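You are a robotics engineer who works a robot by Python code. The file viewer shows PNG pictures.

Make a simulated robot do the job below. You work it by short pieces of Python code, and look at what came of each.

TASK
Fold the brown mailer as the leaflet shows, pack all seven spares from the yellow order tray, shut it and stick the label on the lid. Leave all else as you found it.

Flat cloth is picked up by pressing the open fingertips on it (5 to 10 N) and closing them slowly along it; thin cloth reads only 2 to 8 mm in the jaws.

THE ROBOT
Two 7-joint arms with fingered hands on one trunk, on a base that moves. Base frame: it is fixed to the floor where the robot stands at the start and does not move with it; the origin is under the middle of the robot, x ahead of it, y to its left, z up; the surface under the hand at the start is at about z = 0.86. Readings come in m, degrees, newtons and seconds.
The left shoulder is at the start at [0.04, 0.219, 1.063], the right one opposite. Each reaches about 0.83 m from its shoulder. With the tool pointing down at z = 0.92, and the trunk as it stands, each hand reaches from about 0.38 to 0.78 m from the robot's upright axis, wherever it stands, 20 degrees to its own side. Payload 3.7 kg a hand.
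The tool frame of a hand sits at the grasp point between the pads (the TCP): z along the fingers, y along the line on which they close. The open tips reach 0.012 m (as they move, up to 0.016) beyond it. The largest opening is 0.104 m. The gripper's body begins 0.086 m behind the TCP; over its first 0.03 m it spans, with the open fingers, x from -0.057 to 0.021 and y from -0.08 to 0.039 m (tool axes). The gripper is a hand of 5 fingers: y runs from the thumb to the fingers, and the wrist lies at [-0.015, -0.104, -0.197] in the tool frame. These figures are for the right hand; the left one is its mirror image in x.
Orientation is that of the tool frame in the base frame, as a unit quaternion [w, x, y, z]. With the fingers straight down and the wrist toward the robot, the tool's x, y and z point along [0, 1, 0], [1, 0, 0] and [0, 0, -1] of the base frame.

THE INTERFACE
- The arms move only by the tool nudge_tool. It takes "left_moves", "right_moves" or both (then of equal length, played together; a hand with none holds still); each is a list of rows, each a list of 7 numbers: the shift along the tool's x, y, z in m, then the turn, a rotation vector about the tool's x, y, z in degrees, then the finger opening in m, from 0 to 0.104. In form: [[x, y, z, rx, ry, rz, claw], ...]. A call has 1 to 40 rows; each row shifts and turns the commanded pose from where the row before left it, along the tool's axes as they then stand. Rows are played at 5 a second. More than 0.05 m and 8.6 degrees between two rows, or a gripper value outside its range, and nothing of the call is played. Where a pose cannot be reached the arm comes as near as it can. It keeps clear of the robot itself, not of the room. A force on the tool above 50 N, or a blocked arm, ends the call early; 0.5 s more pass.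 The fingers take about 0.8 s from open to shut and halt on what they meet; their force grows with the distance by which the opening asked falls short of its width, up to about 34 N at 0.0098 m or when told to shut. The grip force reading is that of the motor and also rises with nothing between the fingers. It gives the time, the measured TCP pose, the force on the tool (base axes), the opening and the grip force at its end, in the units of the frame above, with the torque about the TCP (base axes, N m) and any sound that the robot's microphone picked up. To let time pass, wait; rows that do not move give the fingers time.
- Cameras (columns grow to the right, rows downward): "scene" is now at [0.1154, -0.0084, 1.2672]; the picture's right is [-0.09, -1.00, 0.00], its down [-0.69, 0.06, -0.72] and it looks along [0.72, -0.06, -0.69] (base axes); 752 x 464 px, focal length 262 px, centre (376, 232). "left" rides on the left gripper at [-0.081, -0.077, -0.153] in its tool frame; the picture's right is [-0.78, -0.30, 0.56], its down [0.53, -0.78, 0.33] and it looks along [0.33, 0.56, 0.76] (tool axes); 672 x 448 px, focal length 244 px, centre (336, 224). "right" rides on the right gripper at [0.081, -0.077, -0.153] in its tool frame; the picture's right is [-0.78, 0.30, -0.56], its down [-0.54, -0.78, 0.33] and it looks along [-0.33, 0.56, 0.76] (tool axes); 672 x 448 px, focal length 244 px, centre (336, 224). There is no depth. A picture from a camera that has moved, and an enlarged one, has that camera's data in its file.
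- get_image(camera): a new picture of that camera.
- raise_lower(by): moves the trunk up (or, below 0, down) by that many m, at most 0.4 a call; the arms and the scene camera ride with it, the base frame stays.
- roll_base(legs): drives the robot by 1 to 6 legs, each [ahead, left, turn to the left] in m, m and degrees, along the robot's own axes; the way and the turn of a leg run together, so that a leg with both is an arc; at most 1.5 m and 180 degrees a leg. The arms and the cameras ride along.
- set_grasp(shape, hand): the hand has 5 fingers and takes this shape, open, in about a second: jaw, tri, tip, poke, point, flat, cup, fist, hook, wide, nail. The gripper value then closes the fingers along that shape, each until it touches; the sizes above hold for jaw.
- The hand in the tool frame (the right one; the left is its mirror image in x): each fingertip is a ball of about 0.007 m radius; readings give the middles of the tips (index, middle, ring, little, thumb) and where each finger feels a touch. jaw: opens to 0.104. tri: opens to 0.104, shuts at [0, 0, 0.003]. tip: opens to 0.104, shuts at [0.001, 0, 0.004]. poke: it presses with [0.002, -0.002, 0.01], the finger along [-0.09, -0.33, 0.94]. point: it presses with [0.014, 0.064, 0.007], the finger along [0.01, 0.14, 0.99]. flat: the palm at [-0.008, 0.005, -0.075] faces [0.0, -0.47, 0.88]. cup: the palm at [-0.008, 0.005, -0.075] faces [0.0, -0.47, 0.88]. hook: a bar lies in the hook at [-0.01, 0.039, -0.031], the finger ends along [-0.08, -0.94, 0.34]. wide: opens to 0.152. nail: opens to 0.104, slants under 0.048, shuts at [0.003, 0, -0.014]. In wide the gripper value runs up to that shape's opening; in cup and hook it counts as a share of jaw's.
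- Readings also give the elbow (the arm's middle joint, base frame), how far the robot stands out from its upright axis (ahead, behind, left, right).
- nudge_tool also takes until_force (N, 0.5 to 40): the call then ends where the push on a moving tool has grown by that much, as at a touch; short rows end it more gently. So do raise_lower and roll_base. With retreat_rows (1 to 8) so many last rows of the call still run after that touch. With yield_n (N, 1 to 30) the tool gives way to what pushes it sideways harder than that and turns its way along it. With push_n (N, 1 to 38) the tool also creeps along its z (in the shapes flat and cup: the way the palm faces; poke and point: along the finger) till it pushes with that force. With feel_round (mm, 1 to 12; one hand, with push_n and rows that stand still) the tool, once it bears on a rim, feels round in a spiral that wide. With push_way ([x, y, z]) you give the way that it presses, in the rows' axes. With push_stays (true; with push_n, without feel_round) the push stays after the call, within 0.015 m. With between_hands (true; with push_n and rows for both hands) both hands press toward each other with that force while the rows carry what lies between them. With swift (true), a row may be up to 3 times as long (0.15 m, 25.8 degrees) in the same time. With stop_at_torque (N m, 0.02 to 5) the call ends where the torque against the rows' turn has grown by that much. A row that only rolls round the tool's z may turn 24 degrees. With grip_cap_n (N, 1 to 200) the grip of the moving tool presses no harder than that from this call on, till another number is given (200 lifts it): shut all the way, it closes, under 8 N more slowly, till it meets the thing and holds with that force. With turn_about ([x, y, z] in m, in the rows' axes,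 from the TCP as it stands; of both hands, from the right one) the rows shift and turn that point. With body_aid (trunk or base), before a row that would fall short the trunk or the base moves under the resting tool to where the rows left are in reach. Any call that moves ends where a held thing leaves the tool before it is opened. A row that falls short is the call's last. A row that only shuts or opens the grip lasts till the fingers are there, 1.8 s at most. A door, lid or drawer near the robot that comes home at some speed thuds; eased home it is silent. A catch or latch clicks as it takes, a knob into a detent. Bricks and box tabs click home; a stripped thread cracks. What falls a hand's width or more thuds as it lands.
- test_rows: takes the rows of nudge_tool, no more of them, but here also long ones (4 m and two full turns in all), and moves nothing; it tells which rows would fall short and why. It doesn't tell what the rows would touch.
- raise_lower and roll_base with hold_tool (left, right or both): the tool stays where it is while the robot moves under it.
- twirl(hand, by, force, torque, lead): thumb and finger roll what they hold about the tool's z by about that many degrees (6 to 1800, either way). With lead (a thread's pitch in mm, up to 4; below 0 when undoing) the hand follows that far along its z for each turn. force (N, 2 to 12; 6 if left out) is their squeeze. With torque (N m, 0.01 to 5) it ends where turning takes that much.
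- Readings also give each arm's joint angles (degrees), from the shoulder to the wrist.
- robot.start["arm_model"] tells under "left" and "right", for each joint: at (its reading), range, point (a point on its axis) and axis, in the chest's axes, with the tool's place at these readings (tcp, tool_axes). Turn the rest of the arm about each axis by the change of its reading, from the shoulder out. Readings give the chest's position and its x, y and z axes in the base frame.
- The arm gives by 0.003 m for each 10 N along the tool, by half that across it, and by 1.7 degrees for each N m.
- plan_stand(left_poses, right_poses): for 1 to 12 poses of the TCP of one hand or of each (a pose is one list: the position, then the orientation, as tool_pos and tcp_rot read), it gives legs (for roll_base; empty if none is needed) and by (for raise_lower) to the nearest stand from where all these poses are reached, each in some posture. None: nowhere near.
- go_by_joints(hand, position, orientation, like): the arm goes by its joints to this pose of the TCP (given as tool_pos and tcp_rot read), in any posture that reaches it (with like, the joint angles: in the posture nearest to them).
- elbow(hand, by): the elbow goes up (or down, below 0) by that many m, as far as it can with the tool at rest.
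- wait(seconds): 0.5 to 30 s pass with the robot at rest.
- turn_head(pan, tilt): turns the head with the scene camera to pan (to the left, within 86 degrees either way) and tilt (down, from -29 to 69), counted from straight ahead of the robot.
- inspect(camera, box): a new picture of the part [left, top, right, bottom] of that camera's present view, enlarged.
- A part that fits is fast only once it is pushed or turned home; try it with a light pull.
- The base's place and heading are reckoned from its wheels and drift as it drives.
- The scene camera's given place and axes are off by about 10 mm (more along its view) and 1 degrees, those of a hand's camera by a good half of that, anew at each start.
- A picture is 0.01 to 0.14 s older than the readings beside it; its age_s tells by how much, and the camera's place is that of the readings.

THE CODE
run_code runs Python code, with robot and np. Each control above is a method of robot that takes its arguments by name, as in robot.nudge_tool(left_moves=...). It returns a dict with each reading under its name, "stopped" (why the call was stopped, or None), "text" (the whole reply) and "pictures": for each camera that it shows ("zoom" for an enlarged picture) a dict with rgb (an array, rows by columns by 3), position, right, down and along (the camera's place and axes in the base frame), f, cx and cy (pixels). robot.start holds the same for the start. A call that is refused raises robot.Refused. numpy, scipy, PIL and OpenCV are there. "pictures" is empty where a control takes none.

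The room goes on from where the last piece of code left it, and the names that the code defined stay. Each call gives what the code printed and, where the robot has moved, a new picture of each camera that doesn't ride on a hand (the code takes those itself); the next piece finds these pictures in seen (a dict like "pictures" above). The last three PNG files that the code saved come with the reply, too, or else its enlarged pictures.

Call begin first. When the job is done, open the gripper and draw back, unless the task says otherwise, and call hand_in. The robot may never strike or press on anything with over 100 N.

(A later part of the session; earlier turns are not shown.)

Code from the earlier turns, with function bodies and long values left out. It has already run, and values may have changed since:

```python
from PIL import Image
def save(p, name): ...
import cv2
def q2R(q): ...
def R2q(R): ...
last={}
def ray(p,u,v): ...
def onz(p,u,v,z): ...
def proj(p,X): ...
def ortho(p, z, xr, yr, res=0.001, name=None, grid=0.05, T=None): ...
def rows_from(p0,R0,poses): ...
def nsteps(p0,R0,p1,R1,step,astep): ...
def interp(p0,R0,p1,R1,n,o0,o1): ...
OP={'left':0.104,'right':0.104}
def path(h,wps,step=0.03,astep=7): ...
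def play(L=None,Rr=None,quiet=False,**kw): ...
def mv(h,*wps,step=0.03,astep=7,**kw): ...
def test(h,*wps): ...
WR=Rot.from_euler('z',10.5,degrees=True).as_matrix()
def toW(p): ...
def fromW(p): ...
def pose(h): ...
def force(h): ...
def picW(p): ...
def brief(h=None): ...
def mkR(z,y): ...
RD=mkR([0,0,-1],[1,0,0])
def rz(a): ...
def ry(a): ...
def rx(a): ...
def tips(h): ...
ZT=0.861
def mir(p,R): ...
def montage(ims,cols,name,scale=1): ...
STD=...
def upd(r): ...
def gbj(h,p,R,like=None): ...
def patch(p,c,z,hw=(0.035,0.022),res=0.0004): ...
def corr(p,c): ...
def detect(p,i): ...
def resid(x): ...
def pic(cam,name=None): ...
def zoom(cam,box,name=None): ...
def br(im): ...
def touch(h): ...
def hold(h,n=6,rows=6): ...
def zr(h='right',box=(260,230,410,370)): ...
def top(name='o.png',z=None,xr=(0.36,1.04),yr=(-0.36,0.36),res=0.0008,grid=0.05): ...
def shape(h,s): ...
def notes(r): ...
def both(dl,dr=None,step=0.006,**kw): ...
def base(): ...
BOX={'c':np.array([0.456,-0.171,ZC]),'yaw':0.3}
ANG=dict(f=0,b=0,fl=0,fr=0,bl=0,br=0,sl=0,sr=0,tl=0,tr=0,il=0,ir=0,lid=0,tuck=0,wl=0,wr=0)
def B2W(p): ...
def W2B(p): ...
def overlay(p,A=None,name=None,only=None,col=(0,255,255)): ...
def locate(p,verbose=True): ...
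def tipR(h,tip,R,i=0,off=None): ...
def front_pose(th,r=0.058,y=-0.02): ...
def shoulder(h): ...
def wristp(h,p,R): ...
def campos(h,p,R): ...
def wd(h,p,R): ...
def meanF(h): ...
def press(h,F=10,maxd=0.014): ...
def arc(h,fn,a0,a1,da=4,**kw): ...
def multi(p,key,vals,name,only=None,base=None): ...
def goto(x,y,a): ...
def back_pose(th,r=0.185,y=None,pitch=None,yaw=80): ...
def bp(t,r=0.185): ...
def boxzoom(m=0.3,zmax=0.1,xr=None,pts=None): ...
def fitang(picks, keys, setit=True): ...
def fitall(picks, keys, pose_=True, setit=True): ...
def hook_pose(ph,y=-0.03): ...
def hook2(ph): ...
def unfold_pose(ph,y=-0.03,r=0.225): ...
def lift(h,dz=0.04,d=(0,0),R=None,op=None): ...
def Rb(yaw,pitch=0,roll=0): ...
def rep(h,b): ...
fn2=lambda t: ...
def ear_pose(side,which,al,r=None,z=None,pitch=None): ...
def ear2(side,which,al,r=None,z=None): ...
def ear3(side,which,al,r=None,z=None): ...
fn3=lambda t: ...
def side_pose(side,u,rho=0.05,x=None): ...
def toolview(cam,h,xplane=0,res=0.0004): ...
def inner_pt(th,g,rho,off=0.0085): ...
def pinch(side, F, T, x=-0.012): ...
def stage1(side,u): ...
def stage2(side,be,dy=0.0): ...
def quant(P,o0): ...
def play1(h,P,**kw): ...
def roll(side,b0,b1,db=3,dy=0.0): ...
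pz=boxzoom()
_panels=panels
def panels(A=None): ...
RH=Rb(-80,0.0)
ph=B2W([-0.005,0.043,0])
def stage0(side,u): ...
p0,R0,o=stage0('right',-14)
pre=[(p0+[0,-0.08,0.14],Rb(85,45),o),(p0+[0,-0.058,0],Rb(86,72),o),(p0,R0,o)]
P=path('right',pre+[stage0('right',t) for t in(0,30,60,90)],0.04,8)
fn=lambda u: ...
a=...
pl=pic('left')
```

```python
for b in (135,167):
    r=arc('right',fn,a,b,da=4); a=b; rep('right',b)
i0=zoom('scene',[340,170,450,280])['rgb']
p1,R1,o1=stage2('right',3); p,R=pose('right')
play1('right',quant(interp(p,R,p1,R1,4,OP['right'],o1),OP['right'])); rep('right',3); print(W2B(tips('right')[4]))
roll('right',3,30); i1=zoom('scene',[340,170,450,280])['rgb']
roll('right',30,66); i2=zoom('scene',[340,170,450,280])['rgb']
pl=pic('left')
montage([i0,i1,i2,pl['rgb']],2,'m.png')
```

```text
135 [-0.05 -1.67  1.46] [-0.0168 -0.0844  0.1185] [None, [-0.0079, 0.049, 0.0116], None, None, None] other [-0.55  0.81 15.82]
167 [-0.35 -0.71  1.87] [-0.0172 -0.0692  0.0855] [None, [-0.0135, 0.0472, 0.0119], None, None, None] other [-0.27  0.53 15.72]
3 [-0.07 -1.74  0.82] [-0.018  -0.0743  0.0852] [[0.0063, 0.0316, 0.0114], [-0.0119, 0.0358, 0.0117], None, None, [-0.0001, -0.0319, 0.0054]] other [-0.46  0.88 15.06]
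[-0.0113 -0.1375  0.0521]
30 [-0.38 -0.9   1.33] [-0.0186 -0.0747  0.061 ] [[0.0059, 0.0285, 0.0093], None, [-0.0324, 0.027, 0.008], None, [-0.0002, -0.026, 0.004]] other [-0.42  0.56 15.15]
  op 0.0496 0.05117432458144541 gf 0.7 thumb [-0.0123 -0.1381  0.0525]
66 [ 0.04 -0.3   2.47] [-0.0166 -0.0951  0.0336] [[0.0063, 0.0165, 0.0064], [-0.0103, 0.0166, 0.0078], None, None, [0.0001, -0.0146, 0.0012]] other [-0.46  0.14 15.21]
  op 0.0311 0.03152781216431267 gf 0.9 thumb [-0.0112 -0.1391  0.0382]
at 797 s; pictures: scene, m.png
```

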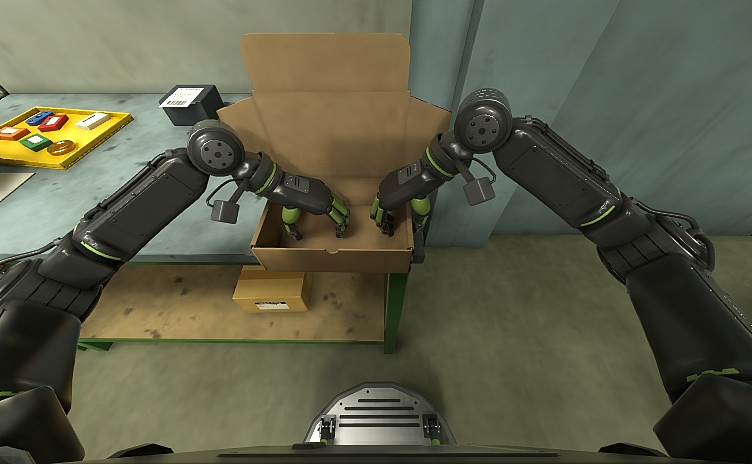

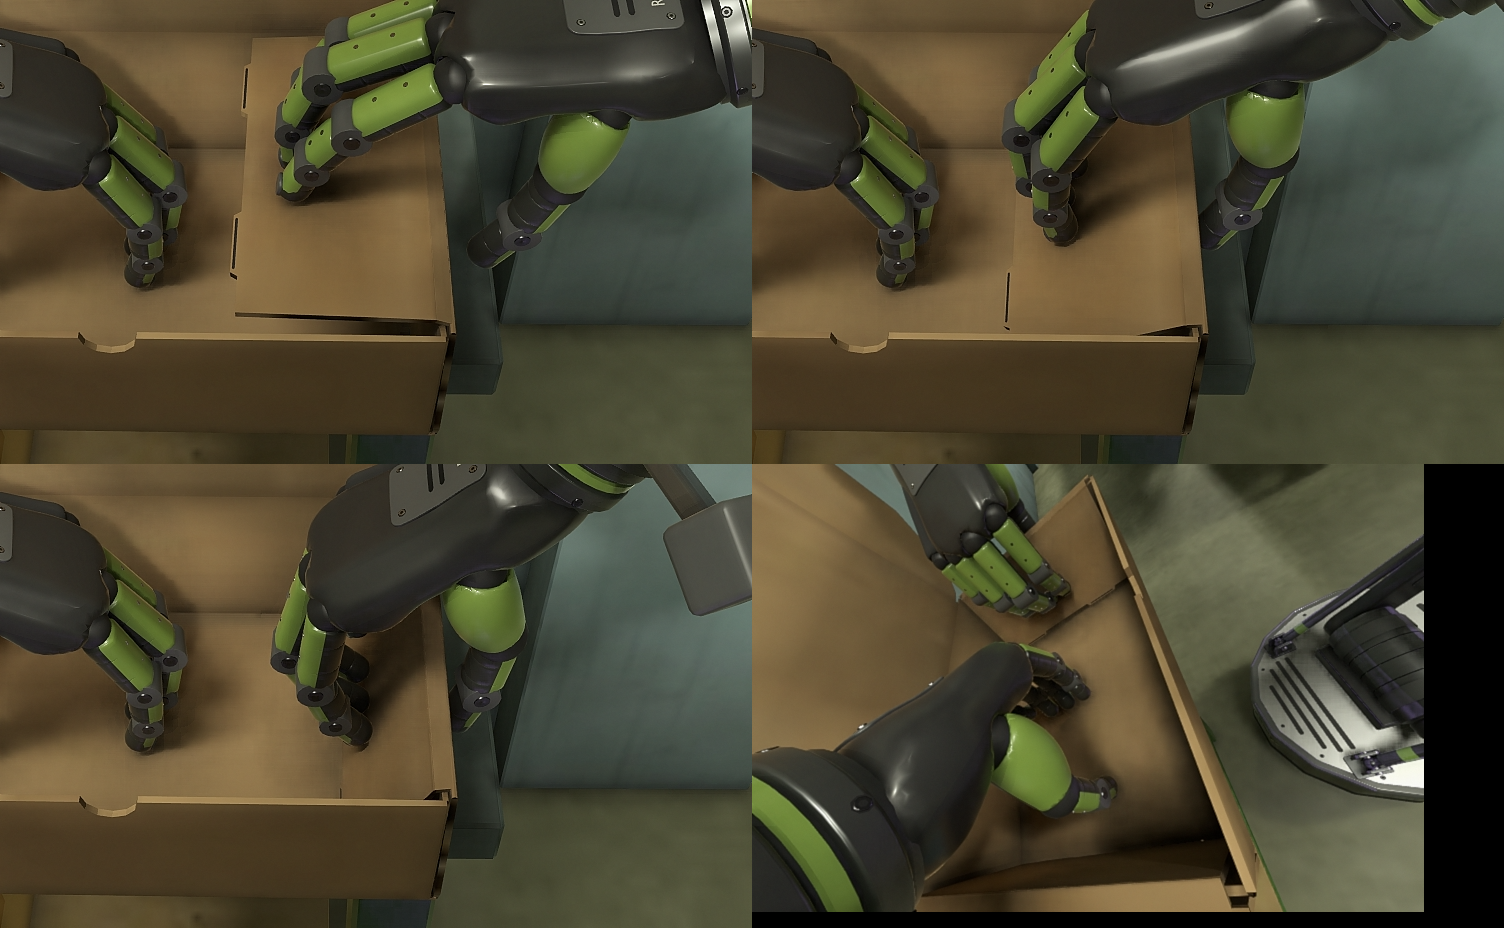

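```python
for Fy in (0.099,0.103,0.107,0.111,0.115,0.1185):
    P=pinch('right',[Fy,0.034],[0.139,0.038]); r=play1('right',[P]); rep('right',Fy); print('  op',last['right_opening'],OP['right'],'gf',last['right_finger_force'],W2B(tips('right')[4]))
zoom('scene',[340,170,450,280],'z1.png'); zoom('left',[190,0,410,200],'l.png');
```

```text
0.099 [ 0.43 -1.39  0.85] [-0.0193 -0.1025  0.0318] [[0.0072, 0.0138, 0.0061], [-0.011, 0.0135, 0.0059], None, None, [0.0003, -0.0119, 0.0023]] other [-1.16  0.33 15.02]
  op 0.0253 0.02619950248448357 gf 2.2 [-0.0127 -0.1391  0.037 ]
0.103 [-0.29 -1.55 -0.23] [-0.0169 -0.1008  0.0326] [[0.0061, 0.0126, 0.0055], [-0.0108, 0.0132, 0.0056], [-0.0263, 0.0117, 0.0026], None, [0.0017, -0.0122, 0.0021]] other [-0.99  0.18 15.62]
  op 0.0232 0.022221540552549685 gf 5.8 [-0.0109 -0.136   0.038 ]
0.107 [1.94 3.71 0.  ] [-0.02   -0.1045  0.0336] [[0.0062, 0.0129, 0.0062], [-0.0121, 0.0138, 0.0076], [-0.0278, 0.012, 0.0021], None, [-0.0006, -0.0088, 0.0015]] other [-1.43 -0.64 15.81]
  op 0.0202 0.018249030993194214 gf 9.8 [-0.0126 -0.1373  0.0384]
0.111 [-0.14  7.07 -0.26] [-0.0189 -0.1066  0.0332] [[0.0065, 0.0145, 0.0063], [-0.0144, 0.0146, 0.0089], [-0.028, 0.0122, 0.001], None, [0.0003, -0.0101, 0.0018]] other [-0.54 -2.11 15.4 ]
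  op 0.0178 0.014284271247461911 gf 14.9 [-0.0128 -0.1381  0.0383]
0.115 [-0.13  5.52  0.8 ] [-0.0192 -0.1129  0.0342] [[0.0045, 0.0108, 0.0046], [-0.0128, 0.0121, 0.0081], [-0.0276, 0.0096, 0.0007], None, [0.0005, -0.0083, 0.0013]] other [-0.12 -2.03 14.72]
  op 0.0163 0.010331050121192885 gf 21.6 [-0.0148 -0.1401  0.0402]
0.1185 [-2.86  2.22  1.77] [-0.0186 -0.1192  0.0332] [[0.0063, 0.0068, 0.0038], [-0.0099, 0.007, 0.0042], [-0.0278, 0.0062, -0.0002], None, [0.0006, -0.0044, 0.0009]] other [ 0.64 -1.76 14.49]
  op 0.0112 0.006886598574205439 gf 15.6 [-0.0129 -0.1397  0.0391]
at 805 s; pictures: scene, z1.png, l.png
```

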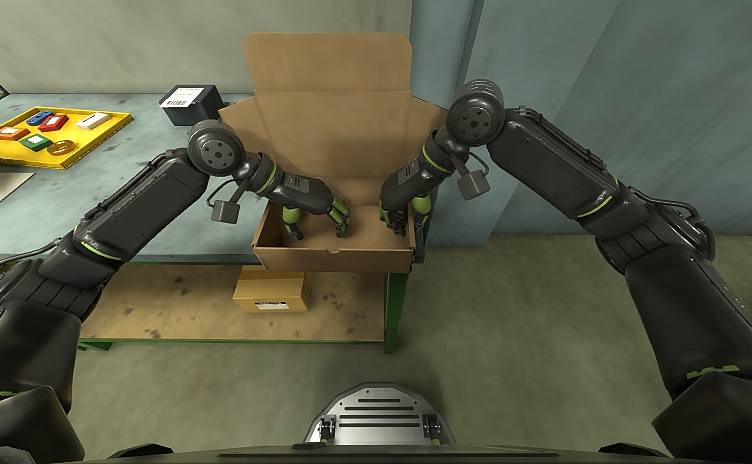

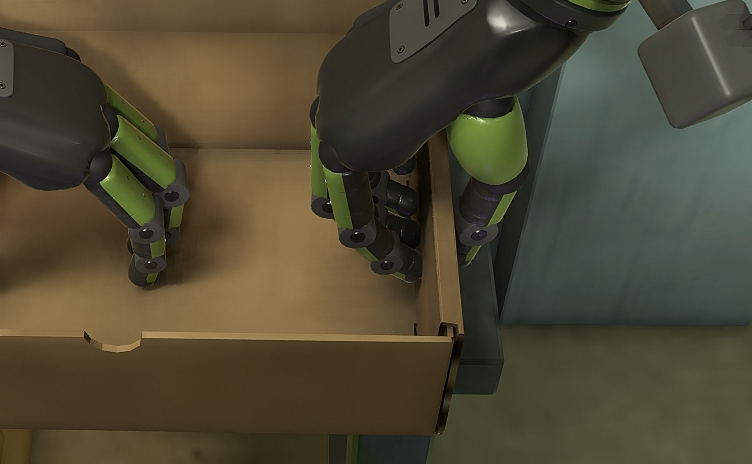

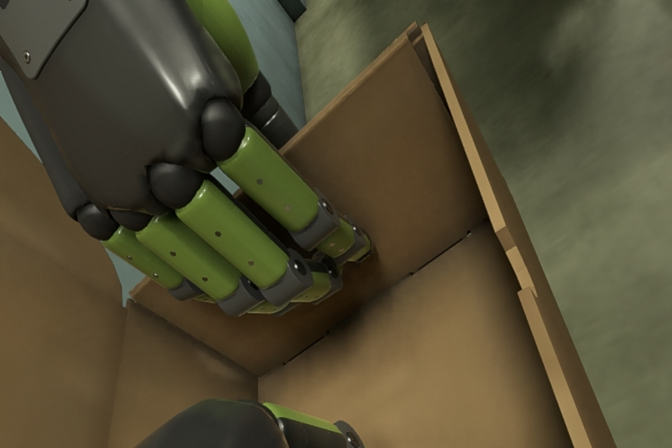

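```python
print({k:v for k,v in last.items() if k not in STD})
def meanF(h):
    r=upd(robot.wait(seconds=0.6)); notes(r); return np.round(WR.T@np.array(last[h+'_mean force']),2)
p,R=pose('right')
r=play1('right',[(p,R,0.016),(p,R,0.016)]); rep('right',0); print(last['right_opening'],last['right_finger_force'])
r=play1('right',[(p,R,0.026),(p,R,0.026)]); rep('right',0); print(last['right_opening'],last['right_finger_force'])
zoom('scene',[340,170,450,280],'z1.png'); zoom('left',[190,0,410,200],'l.png');
```

```text
{'stopped': None, 'left hand out of reach, approached as far as the arm can': 'row 8 (row 8: joint 3, 5 at its end (1 is at the shoulder); short by 0.007 m and 0.0 degrees)', "right joints allow a turn about the tool's z of": [200.0, -150.0], 'stopped in row 13 (right hand)': "the force on the tool changed by as much as was asked; the commanded pose now lies on the row's line, as far along as the tool got", "left joints allow a turn about the tool's z of": [160.0, -170.0], 'right hand out of reach, approached as far as the arm can': 'row 5 (row 5: the arm is stretched; short by 0.004 m and 3.0 degrees)', 'stopped in row 9 (left hand)': "the force on the tool changed by as much as was asked; the commanded pose now lies on the row's line, as far along as the tool got", 'left_still pressing with': 7, 'stopped in row 6 (right hand)': "the force on the tool changed by as much as was asked; the commanded pose now lies on the row's line, as far along as the tool got", 'stopped in row 8 (right hand)': "the force on the tool changed by as much as was asked; the commanded pose now lies on the row's line, as far along as the tool got", 'stopped in row 7 (left hand)': "the force on the tool changed by as much as was asked; the commanded pose now lies on the row's line, as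 far along as the tool got", 'stopped in row 7 (right hand)': "the force on the tool changed by as much as was asked; the commanded pose now lies on the row's line, as far along as the tool got", 'stopped in row 5 (left hand)': "the force on the tool changed by as much as was asked; the commanded pose now lies on the row's line, as far along as the tool got", 'stopped in row 6 (left hand)': "the force on the tool changed by as much as was asked; the commanded pose now lies on the row's line, as far along as the tool got", 'stopped in row 3 (left hand)': 'the held thing left the tool; the commanded pose is now the measured one', 'stopped in row 9 (right hand)': "the force on the tool changed by as much as was asked; the commanded pose now lies on the row's line, as far along as the tool got", 'stopped in row 4 (left hand)': 'the held thing left the tool; the commanded pose is now the measured one', 'heard': 'click, click'}
  >> heard: click, click
0 [ 0.3   1.71 -0.57] [-0.018  -0.1177  0.0327] [[0.0054, 0.0077, 0.0047], [-0.0107, 0.0085, 0.0039], None, None, None] other [-0.22 -1.66 15.05]
0.0156 0.1
0 [-0.43  0.55 -0.07] [-0.0162 -0.1142  0.0304] None other [-0.38 -0.71 15.3 ]
0.0256 0.1
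at 810 s; pictures: scene, z1.png, l.png
```

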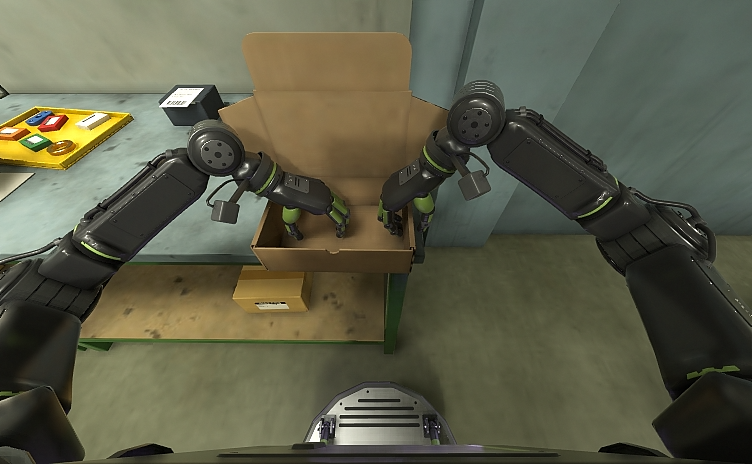

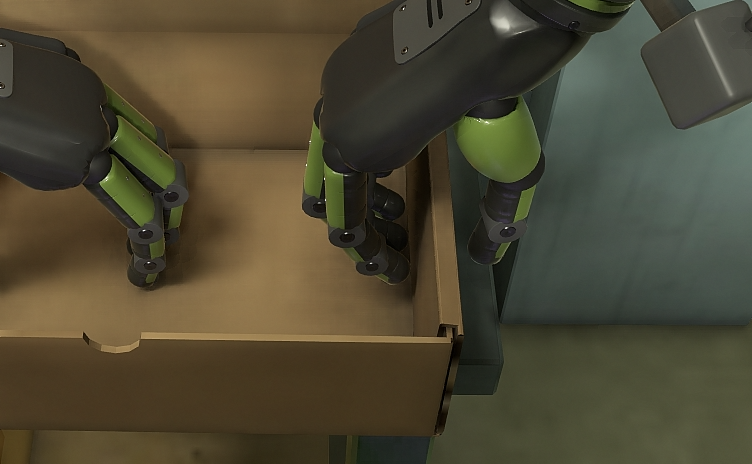

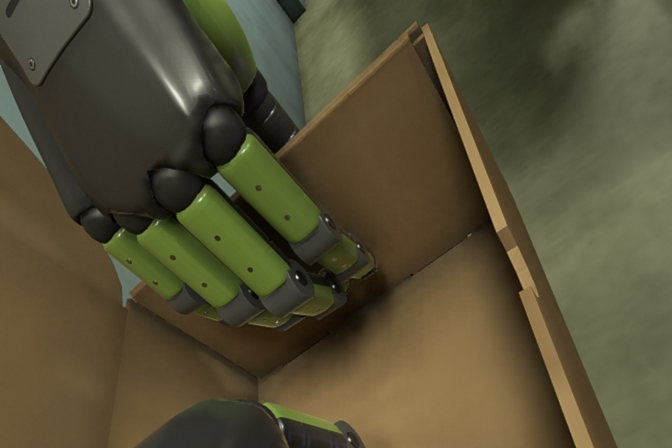

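```python
ANG.update(sr=90,tr=90,ir=90,fr=90,br=90)
lift('left',0.135)
mv('left',([0.36,0.22,1.10],rz(-45)@RD,0.066),step=0.03)
P=pinch('right',[0.110,0.045],[0.148,0.045],x=-0.008); mv('right',P,step=0.005)
p,R=pose('right'); play1('right',[(p,R,0.006)]*3,grip_cap_n=10); brief('right'); print(touch('right'))
p,R=pose('right'); tgt=p+[0.075,0.16,0.0005]
test('right',(tgt,rz(1.3)@R,0.006))
r=mv('right',(tgt,rz(1.3)@R,0.006),step=0.008); print(meanF('right'))
BOX['c']=BOX['c']+[0.072,0.16,0]; BOX['yaw']=0
pz=boxzoom(); overlay(pz,None,'o.png');
```

```text
left p [ 0.4464 -0.1224  1.009 ] z [ 0.01 -0.   -1.  ] y [ 0.15 -0.99  0.  ] F [-0.1 -0.6 -0.8] op 0.0633 gf 0.1 J [ 74  41 -44 106 100 -92 -18]
left p [0.3581 0.2188 1.0993] z [ 0.  0. -1.] y [ 0.71 -0.71  0.  ] F [-0.6 -0.5  0.1] op 0.0633 gf 0.0 J [  66   89  -24   91  115 -103  -31]
right p [ 0.4348 -0.298   0.9102] z [-0. -0. -1.] y [ 0.03  1.   -0.  ] F [ 0.2 -0.   0.4] op 0.0238 gf 0.1 J [ 64  34 -51 108  89 -84 -22]
right p [ 0.4352 -0.2979  0.9103] z [ 0.   -0.01 -1.  ] y [ 0.02  1.   -0.01] F [ 0.3  0.7 -0.6] op 0.0082 gf 9.1 J [ 64  34 -51 108  89 -84 -22]
[[0.0061, 0.0046, 0.0037], [-0.0119, 0.0048, 0.0034], [-0.0279, 0.0046, 0.0016], [-0.0423, 0.0033, -0.0128], [-0.0002, -0.0052, 0.0019]]
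every row is in reach
right fingertips at the last pose, as now bent (base frame): [[0.545, -0.176, 0.908], [0.561, -0.172, 0.909], [0.578, -0.171, 0.911], [0.592, -0.169, 0.924], [0.554, -0.195, 0.91]]
right p [ 0.5103 -0.1397  0.9138] z [-0. -0. -1.] y [-0.  1. -0.] F [ 0.   0.  -0.7] op 0.0061 gf 0.8 J [ 73   4 -58  74  82 -80 -29]
[-0.06 -0.29 -0.84]
at 827 s; pictures: scene, o.png
```

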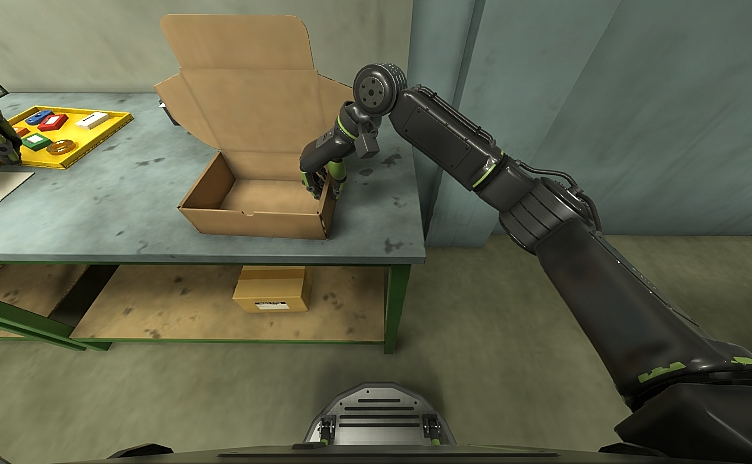

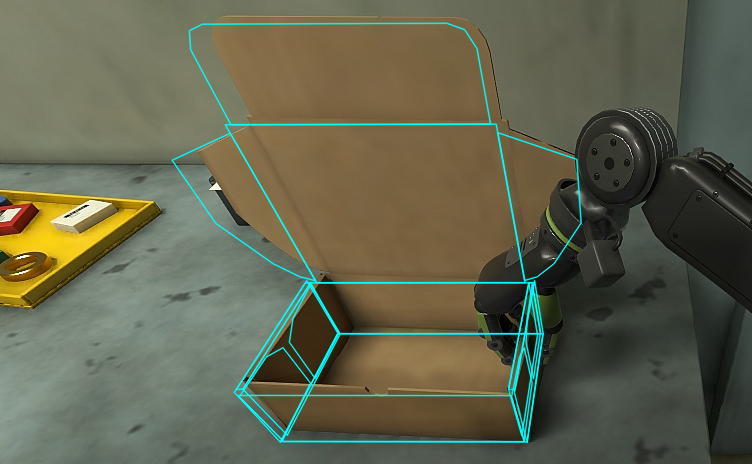

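```python
p,R=pose('right'); play1('right',[(p,R,0.02),(p,R,0.035),(p,R,0.035)],grip_cap_n=200); 
lift('right',0.11)
mv('right',([0.42,-0.35,1.08],rz(50)@RD,0.06),step=0.03)
goto(-0.02,0.0,0)
pz=boxzoom(); overlay(pz,None,'o.png'); save(pz,'z1.png')
```

```text
right p [ 0.5089 -0.1379  1.0237] z [-0. -0. -1.] y [-0.  1. -0.] F [0.2 0.5 0. ] op 0.0348 gf 0.1 J [ 86   1 -54  68  88 -88 -26]
right p [ 0.4209 -0.3504  1.079 ] z [ 0.01  0.   -1.  ] y [0.65 0.76 0.01] F [ 0.4 -0.1 -0.1] op 0.0582 gf 0.1 J [ 84  38 -41 116  89 -99  25]
base [-0.0212 -0.002   0.5   ] None
at 835 s; pictures: scene, o.png, z1.png
```

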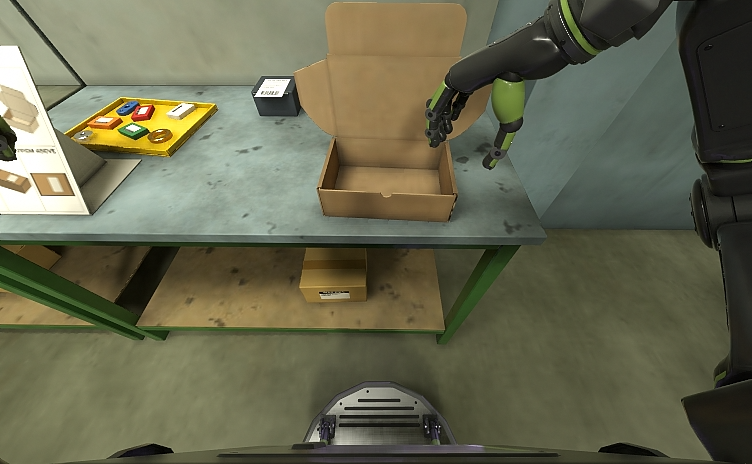

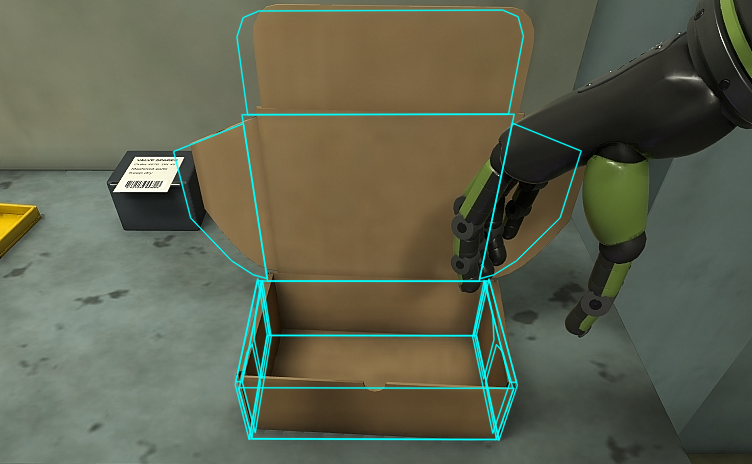

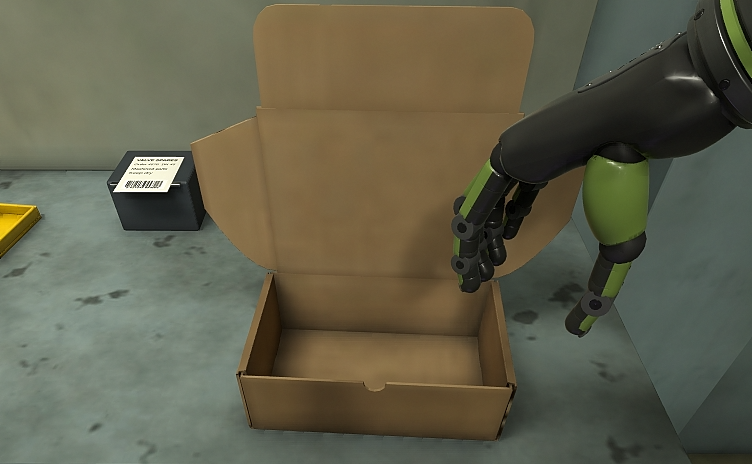

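```python
fitall([(pz,'f',1,512,387),(pz,'f',2,242,376),(pz,'f',0,497,439),(pz,'f',3,253,428),(pz,'b',2,270,273),(pz,'wl',4,191,143),(pz,'lid',2,257,108),(pz,'floor',2,281,329)],['b','f','lid'])
overlay(pz,None,'o.png')
play(L=path('left',[([0.40,0.27,1.10],rz(-20)@RD,0.07)]),Rr=path('right',[([0.36,-0.30,1.08],rz(20)@RD,0.06)]))
r=upd(robot.raise_lower(by=0.12)); notes(r)
r=upd(robot.turn_head(pan=35,tilt=40))
ps=pic('scene'); print(onz(ps,300,200,ZT))
```

```text
{'b': 90.3, 'f': 89.0, 'lid': -0.7} {'c': array([ 0.5262, -0.0157,  0.8635]), 'yaw': np.float64(-3.635841022024448)} res [ 1.7  0.6 -0.4 -1.  -1.   1.   1.5 -0.3  1.9  0.5 -0.7 -0.4  0.  -0.1
 -3.6 -1.3]
left p [0.3998 0.2689 1.1002] z [ 0.  0. -1.] y [ 0.94 -0.34  0.  ] F [1.  0.7 0.4] op 0.0667 gf 0.0 J [  85   59  -38  112   86 -104   28]
right p [ 0.3634 -0.3024  1.0794] z [-0. -0. -1.] y [ 0.94  0.35 -0.  ] F [-0.7 -0.8  0.2] op 0.0582 gf 0.0 J [ 78  73 -33 120  93 -98  25]
[0.6011 0.7962 0.861 ]
at 842 s; pictures: scene, o.png
```

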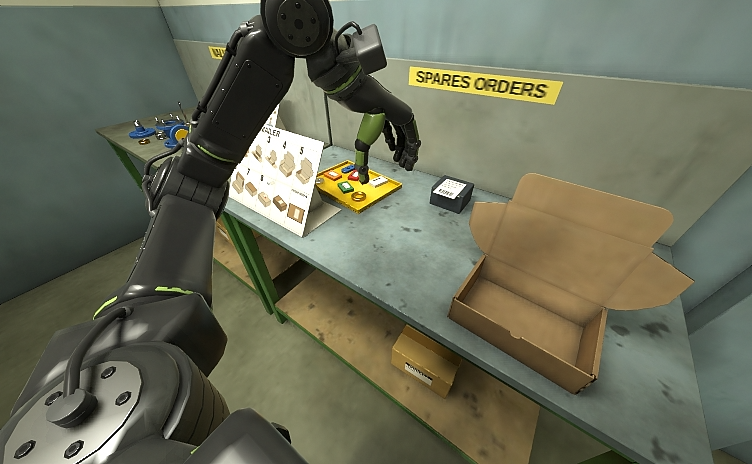

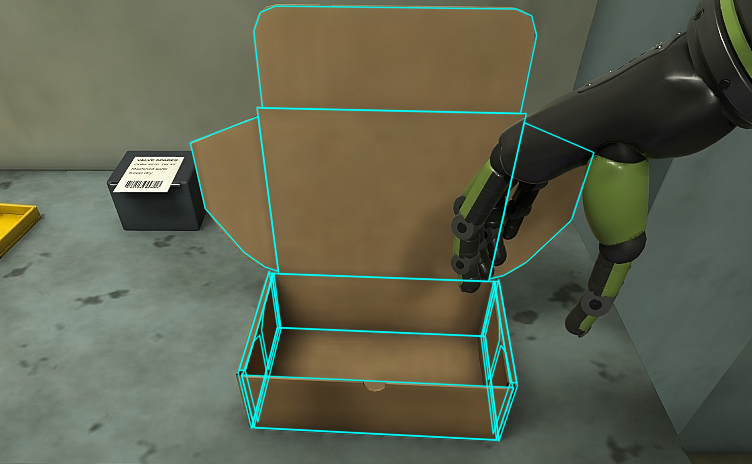

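```python
mv('left',([0.36,0.16,1.22],rz(-45)@RD,0.07))
ps=pic('scene','s.png')
pz=zoom('scene',[215,110,480,260],'z1.png')
ortho(pz,ZT,(0.36,1.1),(0.2,1.1),0.001,'o.png');
```

```text
left p [0.3577 0.1584 1.2191] z [ 0.    0.01 -1.  ] y [ 0.71 -0.7  -0.  ] F [-0.2  0.2  0.4] op 0.0667 gf 0.1 J [  89   47  -39  117   96 -101   26]
at 843 s; pictures: scene, s.png, z1.png, o.png
```

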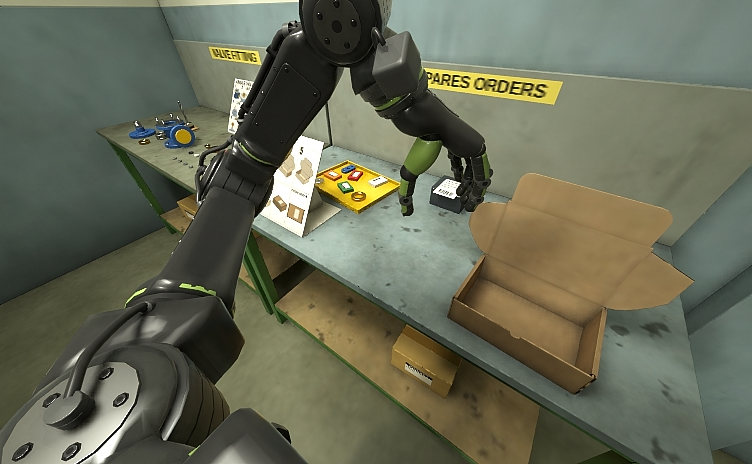

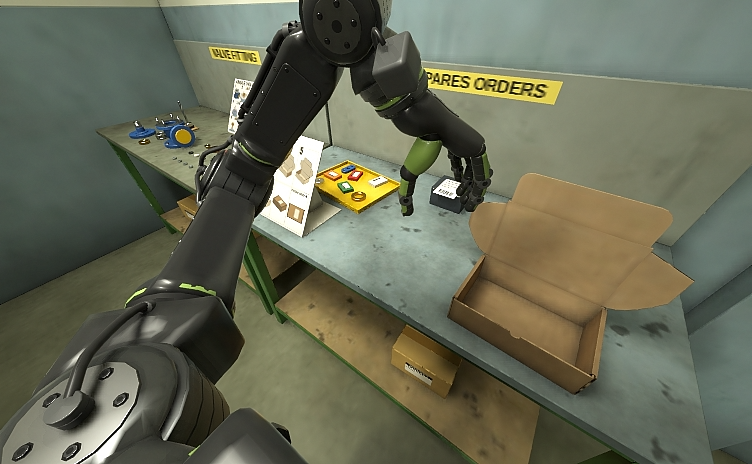

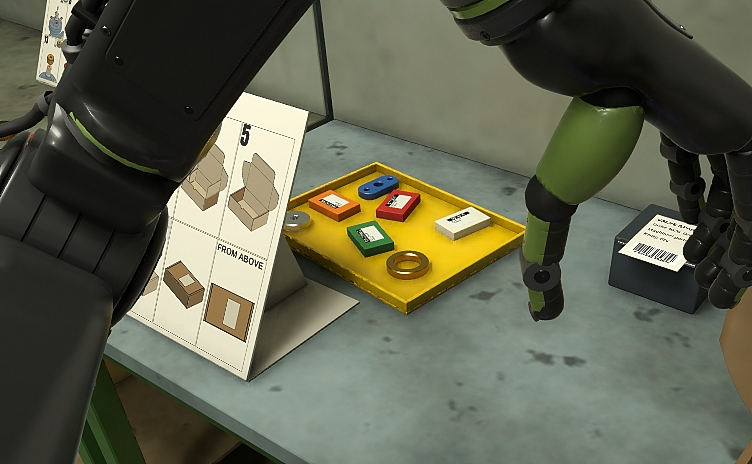

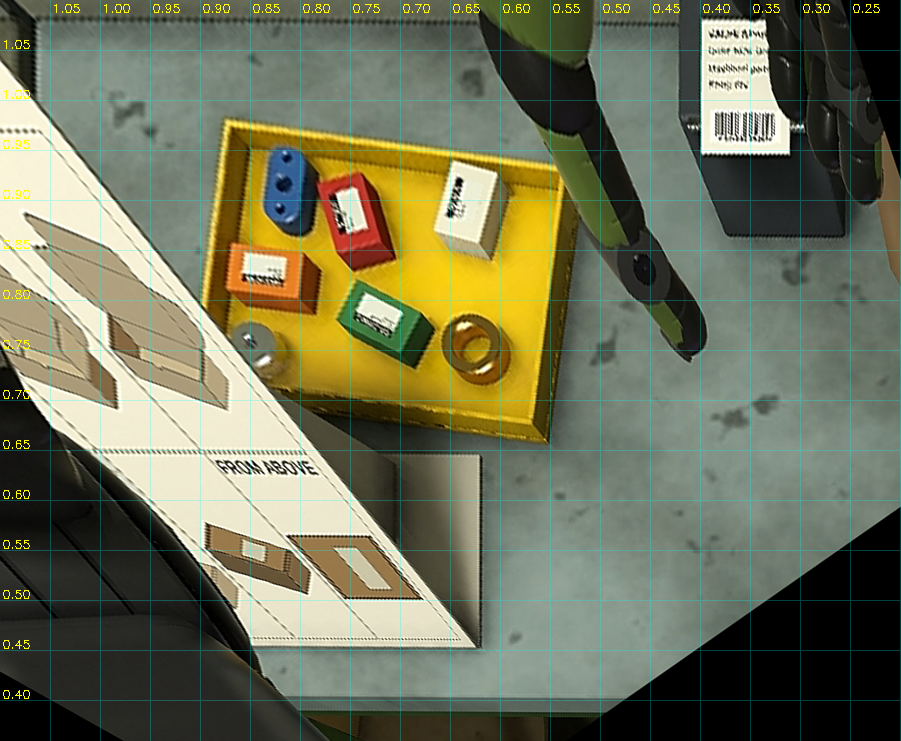

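```python
o,d=ray(pz,308,112); print('leaflet top corner',o+d*(0.62-o[1])/d[1])
def stand(h,poses):
    r=robot.plan_stand(**{h+'_poses':[[float(x) for x in fromW(p)]+R2q(WR@R) for p,R in poses]}); print(r['text'] if isinstance(r,dict) and 'text' in r else r)
stand('right',[([0.74,0.82,0.88],rz(75)@RD),([0.89,0.80,0.88],rz(60)@RD),([0.87,0.62,0.88],rz(45)@RD)])
print(base(),last['stands out'],shoulder('right'))
```

```text
leaflet top corner [0.6006 0.62   1.1253]
legs: [[0.15, 0.675, 0.0], [0.0, 0.0, 60.0]]
by: -0.1
[-0.0212 -0.002   0.5   ] [0.456, 0.317, 0.519, 0.594] [ 0.0195 -0.2197  1.1995]
at 843 s; pictures: scene
```

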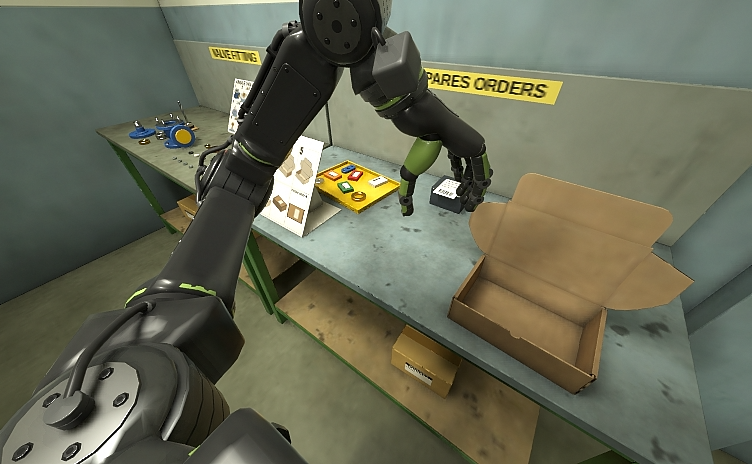

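```python
r=upd(robot.turn_head(pan=-20,tilt=42))
mv('left',([0.33,0.25,1.22],rz(-25)@RD,0.05))
goto(-0.02,0.52,42)
goto(0.11,0.53,42); brief(); print(last['stands out'],shoulder('right'),toW(last['right_elbow']),toW(last['left_elbow']))
```

```text
left p [0.3291 0.252  1.2194] z [ 0.01 -0.   -1.  ] y [ 0.91 -0.42  0.01] F [-0.1  0.7 -0.2] op 0.0494 gf 0.1 J [  90   66  -37  124   99 -102   34]
base [-0.0253  0.5216 42.1   ] None
base [ 0.1104  0.5286 42.2   ] None
left p [0.2115 0.9516 1.2198] z [ 0. -0. -1.] y [0.96 0.29 0.  ] F [-0.8 -1.  -0.5] op 0.0497 gf 0.0 J [  90   66  -37  124   99 -102   34]
right p [0.6022 0.5595 1.1992] z [-0.  0. -1.] y [ 0.47  0.88 -0.  ] F [ 0.1  0.7 -0.2] op 0.0582 gf 0.0 J [ 81  73 -35 119  94 -98  25]
[0.456, 0.316, 0.579, 0.594] [0.2891 0.3914 1.2009] [0.5677 0.2436 1.1991] [-0.0896  1.0232  1.2148]
at 853 s; pictures: scene
```

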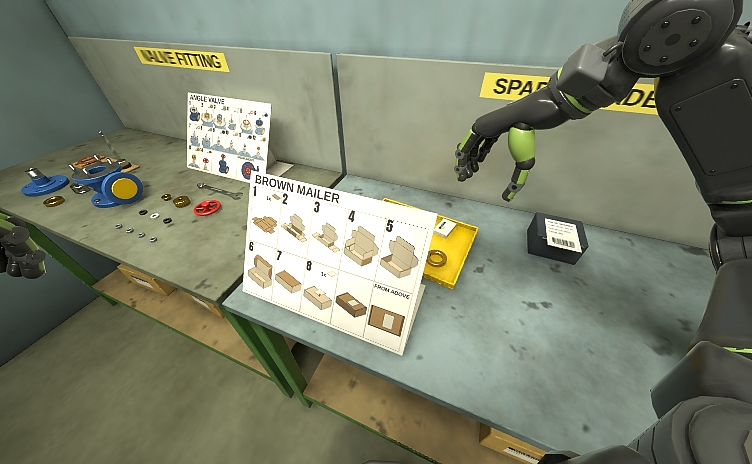

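```python
pzl=zoom('scene',[240,165,440,360],'z1.png')
zoom('scene',[325,265,425,350],'z2.png')
zoom('scene',[240,240,340,325],'z3.png')
```

```text
at 853 s; pictures: z1.png, z2.png, z3.png
```

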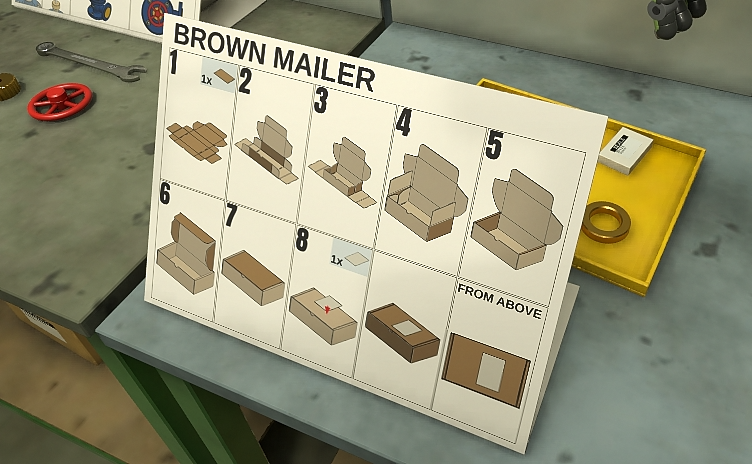

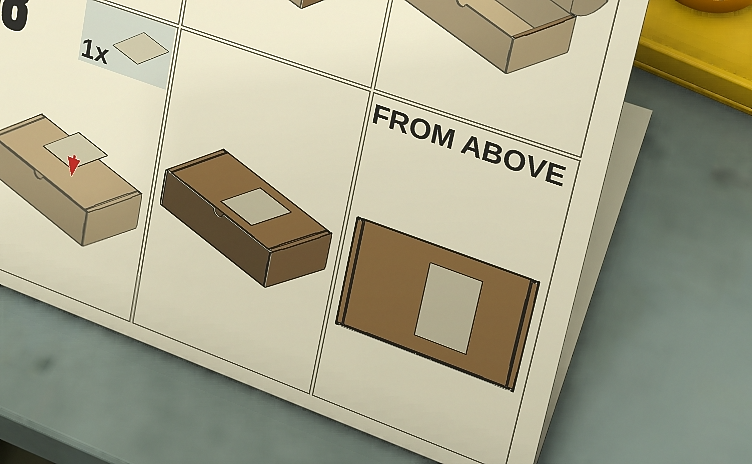

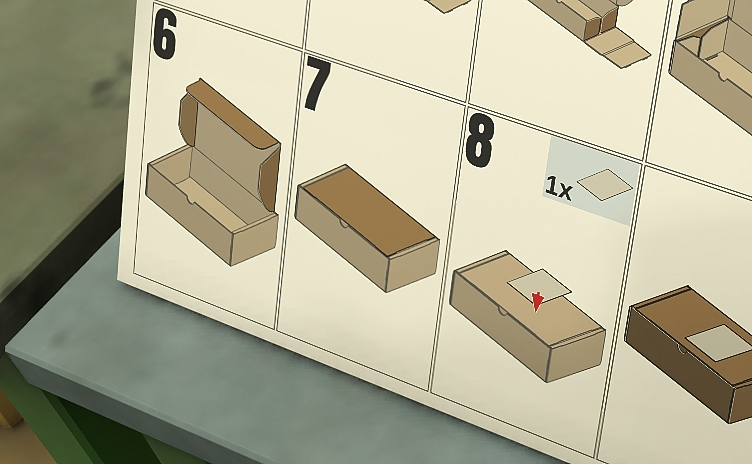

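```python
test('right',([0.80,0.62,1.10],rz(60)@RD,0.06),([0.86,0.62,1.03],rz(60)@RD,0.06))
mv('right',([0.72,0.55,1.16],rz(60)@RD,0.06),([0.84,0.62,1.06],rz(60)@RD,0.06),step=0.03); print(toW(last['right_elbow']))
upd(robot.wait(seconds=0.5))
T1=pic('right','r.png')
ortho(T1,ZT+0.01,(0.55,1.02),(0.48,0.95),0.0006,'o.png');
```

```text
every row is in reach
right fingertips at the last pose, as now bent (base frame): [[0.764, 0.662, 1.026], [0.78, 0.656, 1.026], [0.796, 0.651, 1.03], [0.811, 0.648, 1.042], [0.744, 0.589, 1.027]]
right p [0.8397 0.6222 1.0592] z [ 0.  0. -1.] y [0.49 0.87 0.  ] F [ 0.3 -0.5  0.6] op 0.0582 gf 0.0 J [ 71  54 -44  68  75 -77 -13]
[0.5991 0.3376 1.1521]
at 856 s; pictures: scene, r.png, o.png
```

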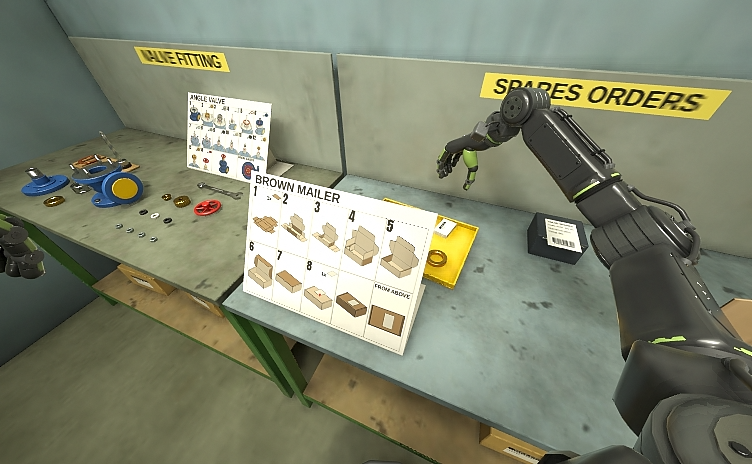

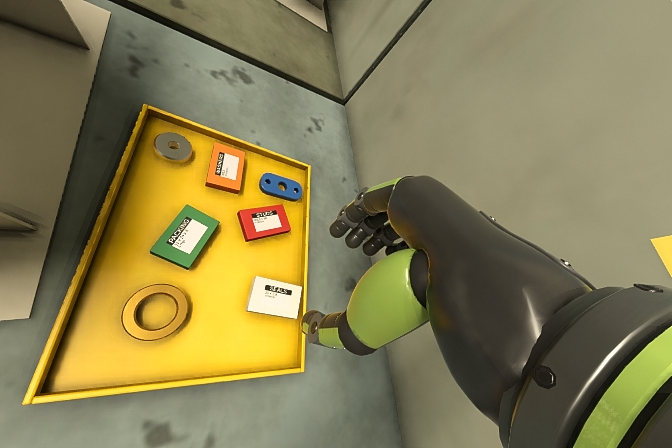

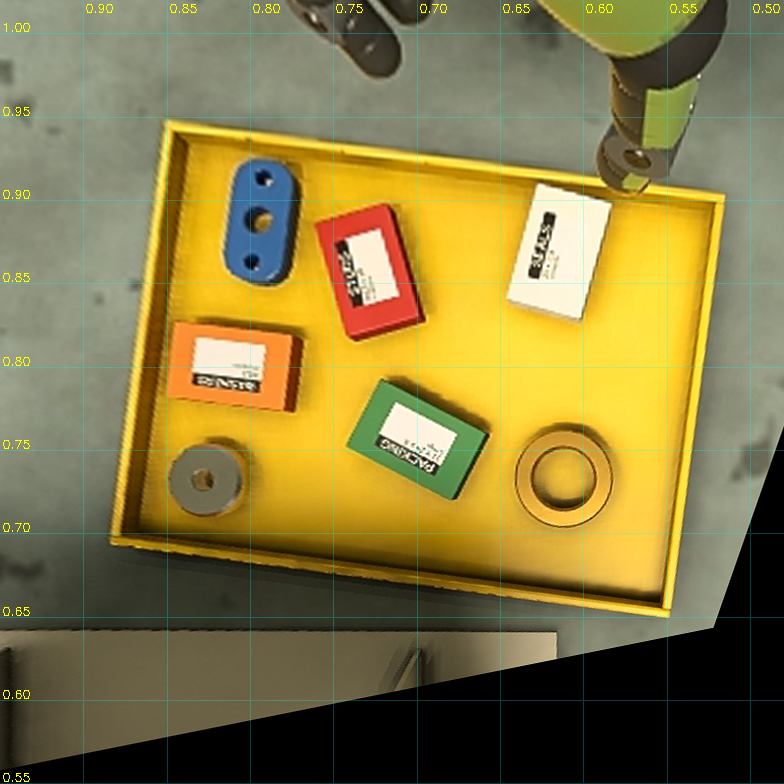

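```python
TV=[T1]
for p,R in (([0.86,0.72,1.02],rz(65)@RD),([0.80,0.56,1.02],rz(75)@RD)):
    mv('right',(p,R,0.06),step=0.03,quiet=True); upd(robot.wait(seconds=0.5)); TV.append(pic('right')); brief('right')
montage([t['rgb'] for t in TV[1:]],2,'m.png')
IT=dict(blue=(0.888,0.794,0.03),red=(0.858,0.729,0.025),white=(0.869,0.614,0.025),orange=(0.80,0.81,0.025),green=(0.757,0.70,0.025),ring=(0.733,0.612,0.031),disc=(0.732,0.826,0.022))
for k,(x,y,w) in IT.items():
    best=[]
    for z in np.arange(ZT,ZT+0.036,0.001):
        o,d=T1['position'],None
        c=o+(np.array([x,y,ZT+0.01])-o)*(z-o[2])/(ZT+0.01-o[2])
        ims=[ortho(t,z,(c[0]-w,c[0]+w),(c[1]-w,c[1]+w),0.0008,None,None).astype(float) for t in TV]
        s=0
        for a,b in((0,1),(0,2),(1,2)):
            A=ims[a]-ims[a].mean((0,1)); B=ims[b]-ims[b].mean((0,1)); s+=(A*B).sum()/np.sqrt((A*A).sum()*(B*B).sum()+1e-9)/3
        best.append((s,z,c))
    s,z,c=max(best,key=lambda t:t[0]); print(k,round(s,2),round(z-ZT,3),c)
```

```text
right p [0.859  0.7176 1.0178] z [ 0. -0. -1.] y [0.43 0.9  0.  ] F [-0.5  0.4  0.4] op 0.0582 gf 0.0 J [ 77  36 -47  44  70 -71 -24]
right p [0.8    0.5611 1.0217] z [ 0. -0. -1.] y [ 0.26  0.97 -0.  ] F [-0.8 -0.4 -0.2] op 0.0582 gf 0.2 J [ 57  65 -38  78  89 -75 -29]
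blue 0.86 0.015 [0.8858 0.7911 0.876 ]
red 0.82 0.02 [0.8544 0.725  0.881 ]
white 0.76 0.02 [0.8651 0.6133 0.881 ]
orange 0.77 0.02 [0.7981 0.8036 0.881 ]
green 0.85 0.024 [0.7561 0.6956 0.885 ]
ring 0.26 0.013 [0.733  0.6118 0.874 ]
disc 0.49 0.01 [0.732 0.826 0.871]
at 860 s; pictures: scene, m.png
```

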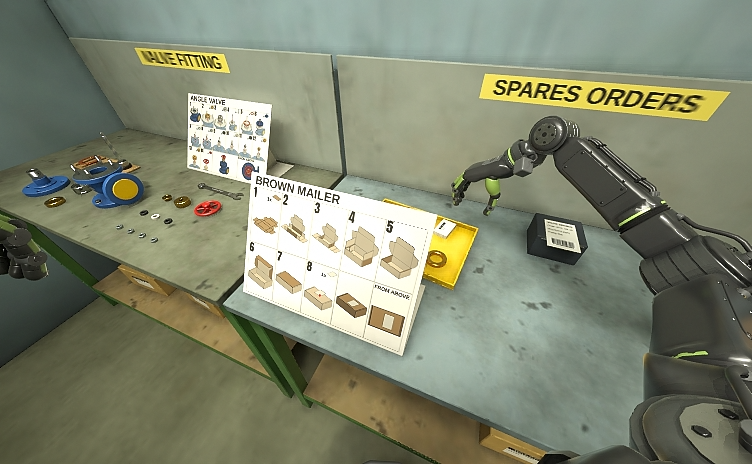

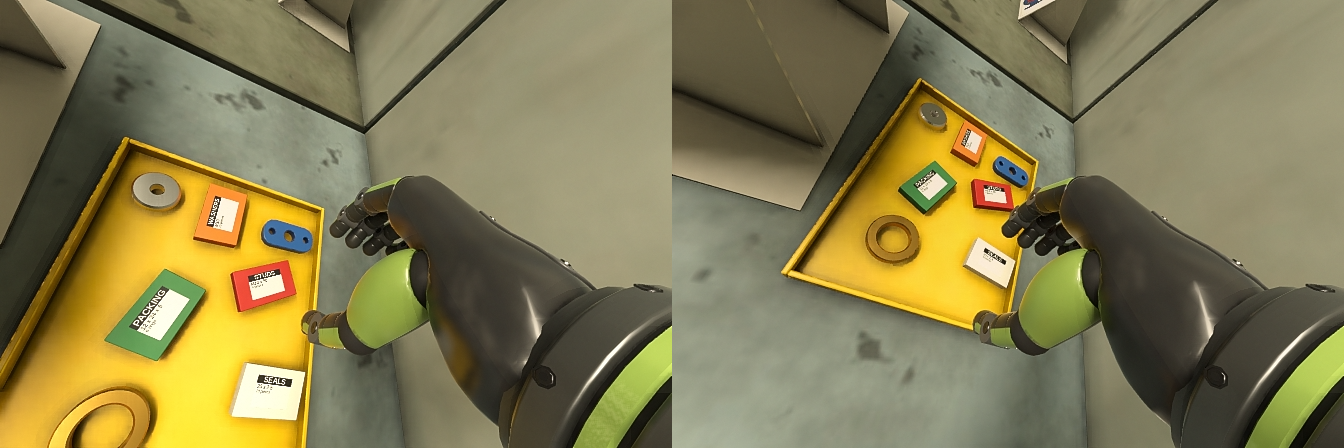

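```python
a=ortho(TV[1],ZT+0.02,(0.64,0.96),(0.52,0.90),0.0005,None,0.02)
b=ortho(TV[0],ZT+0.02,(0.64,0.96),(0.52,0.90),0.0005,None,0.02)
Image.fromarray(cv2.addWeighted(a,0.5,b,0.5,0)).save('o.png')
a=ortho(TV[1],ZT+0.012,(0.64,0.96),(0.52,0.90),0.0005,None,0.02)
b=ortho(TV[2],ZT+0.012,(0.64,0.96),(0.52,0.90),0.0005,None,0.02)
Image.fromarray(cv2.addWeighted(a,0.5,b,0.5,0)).save('o2.png')
```

```text
at 860 s; pictures: o.png, o2.png
```

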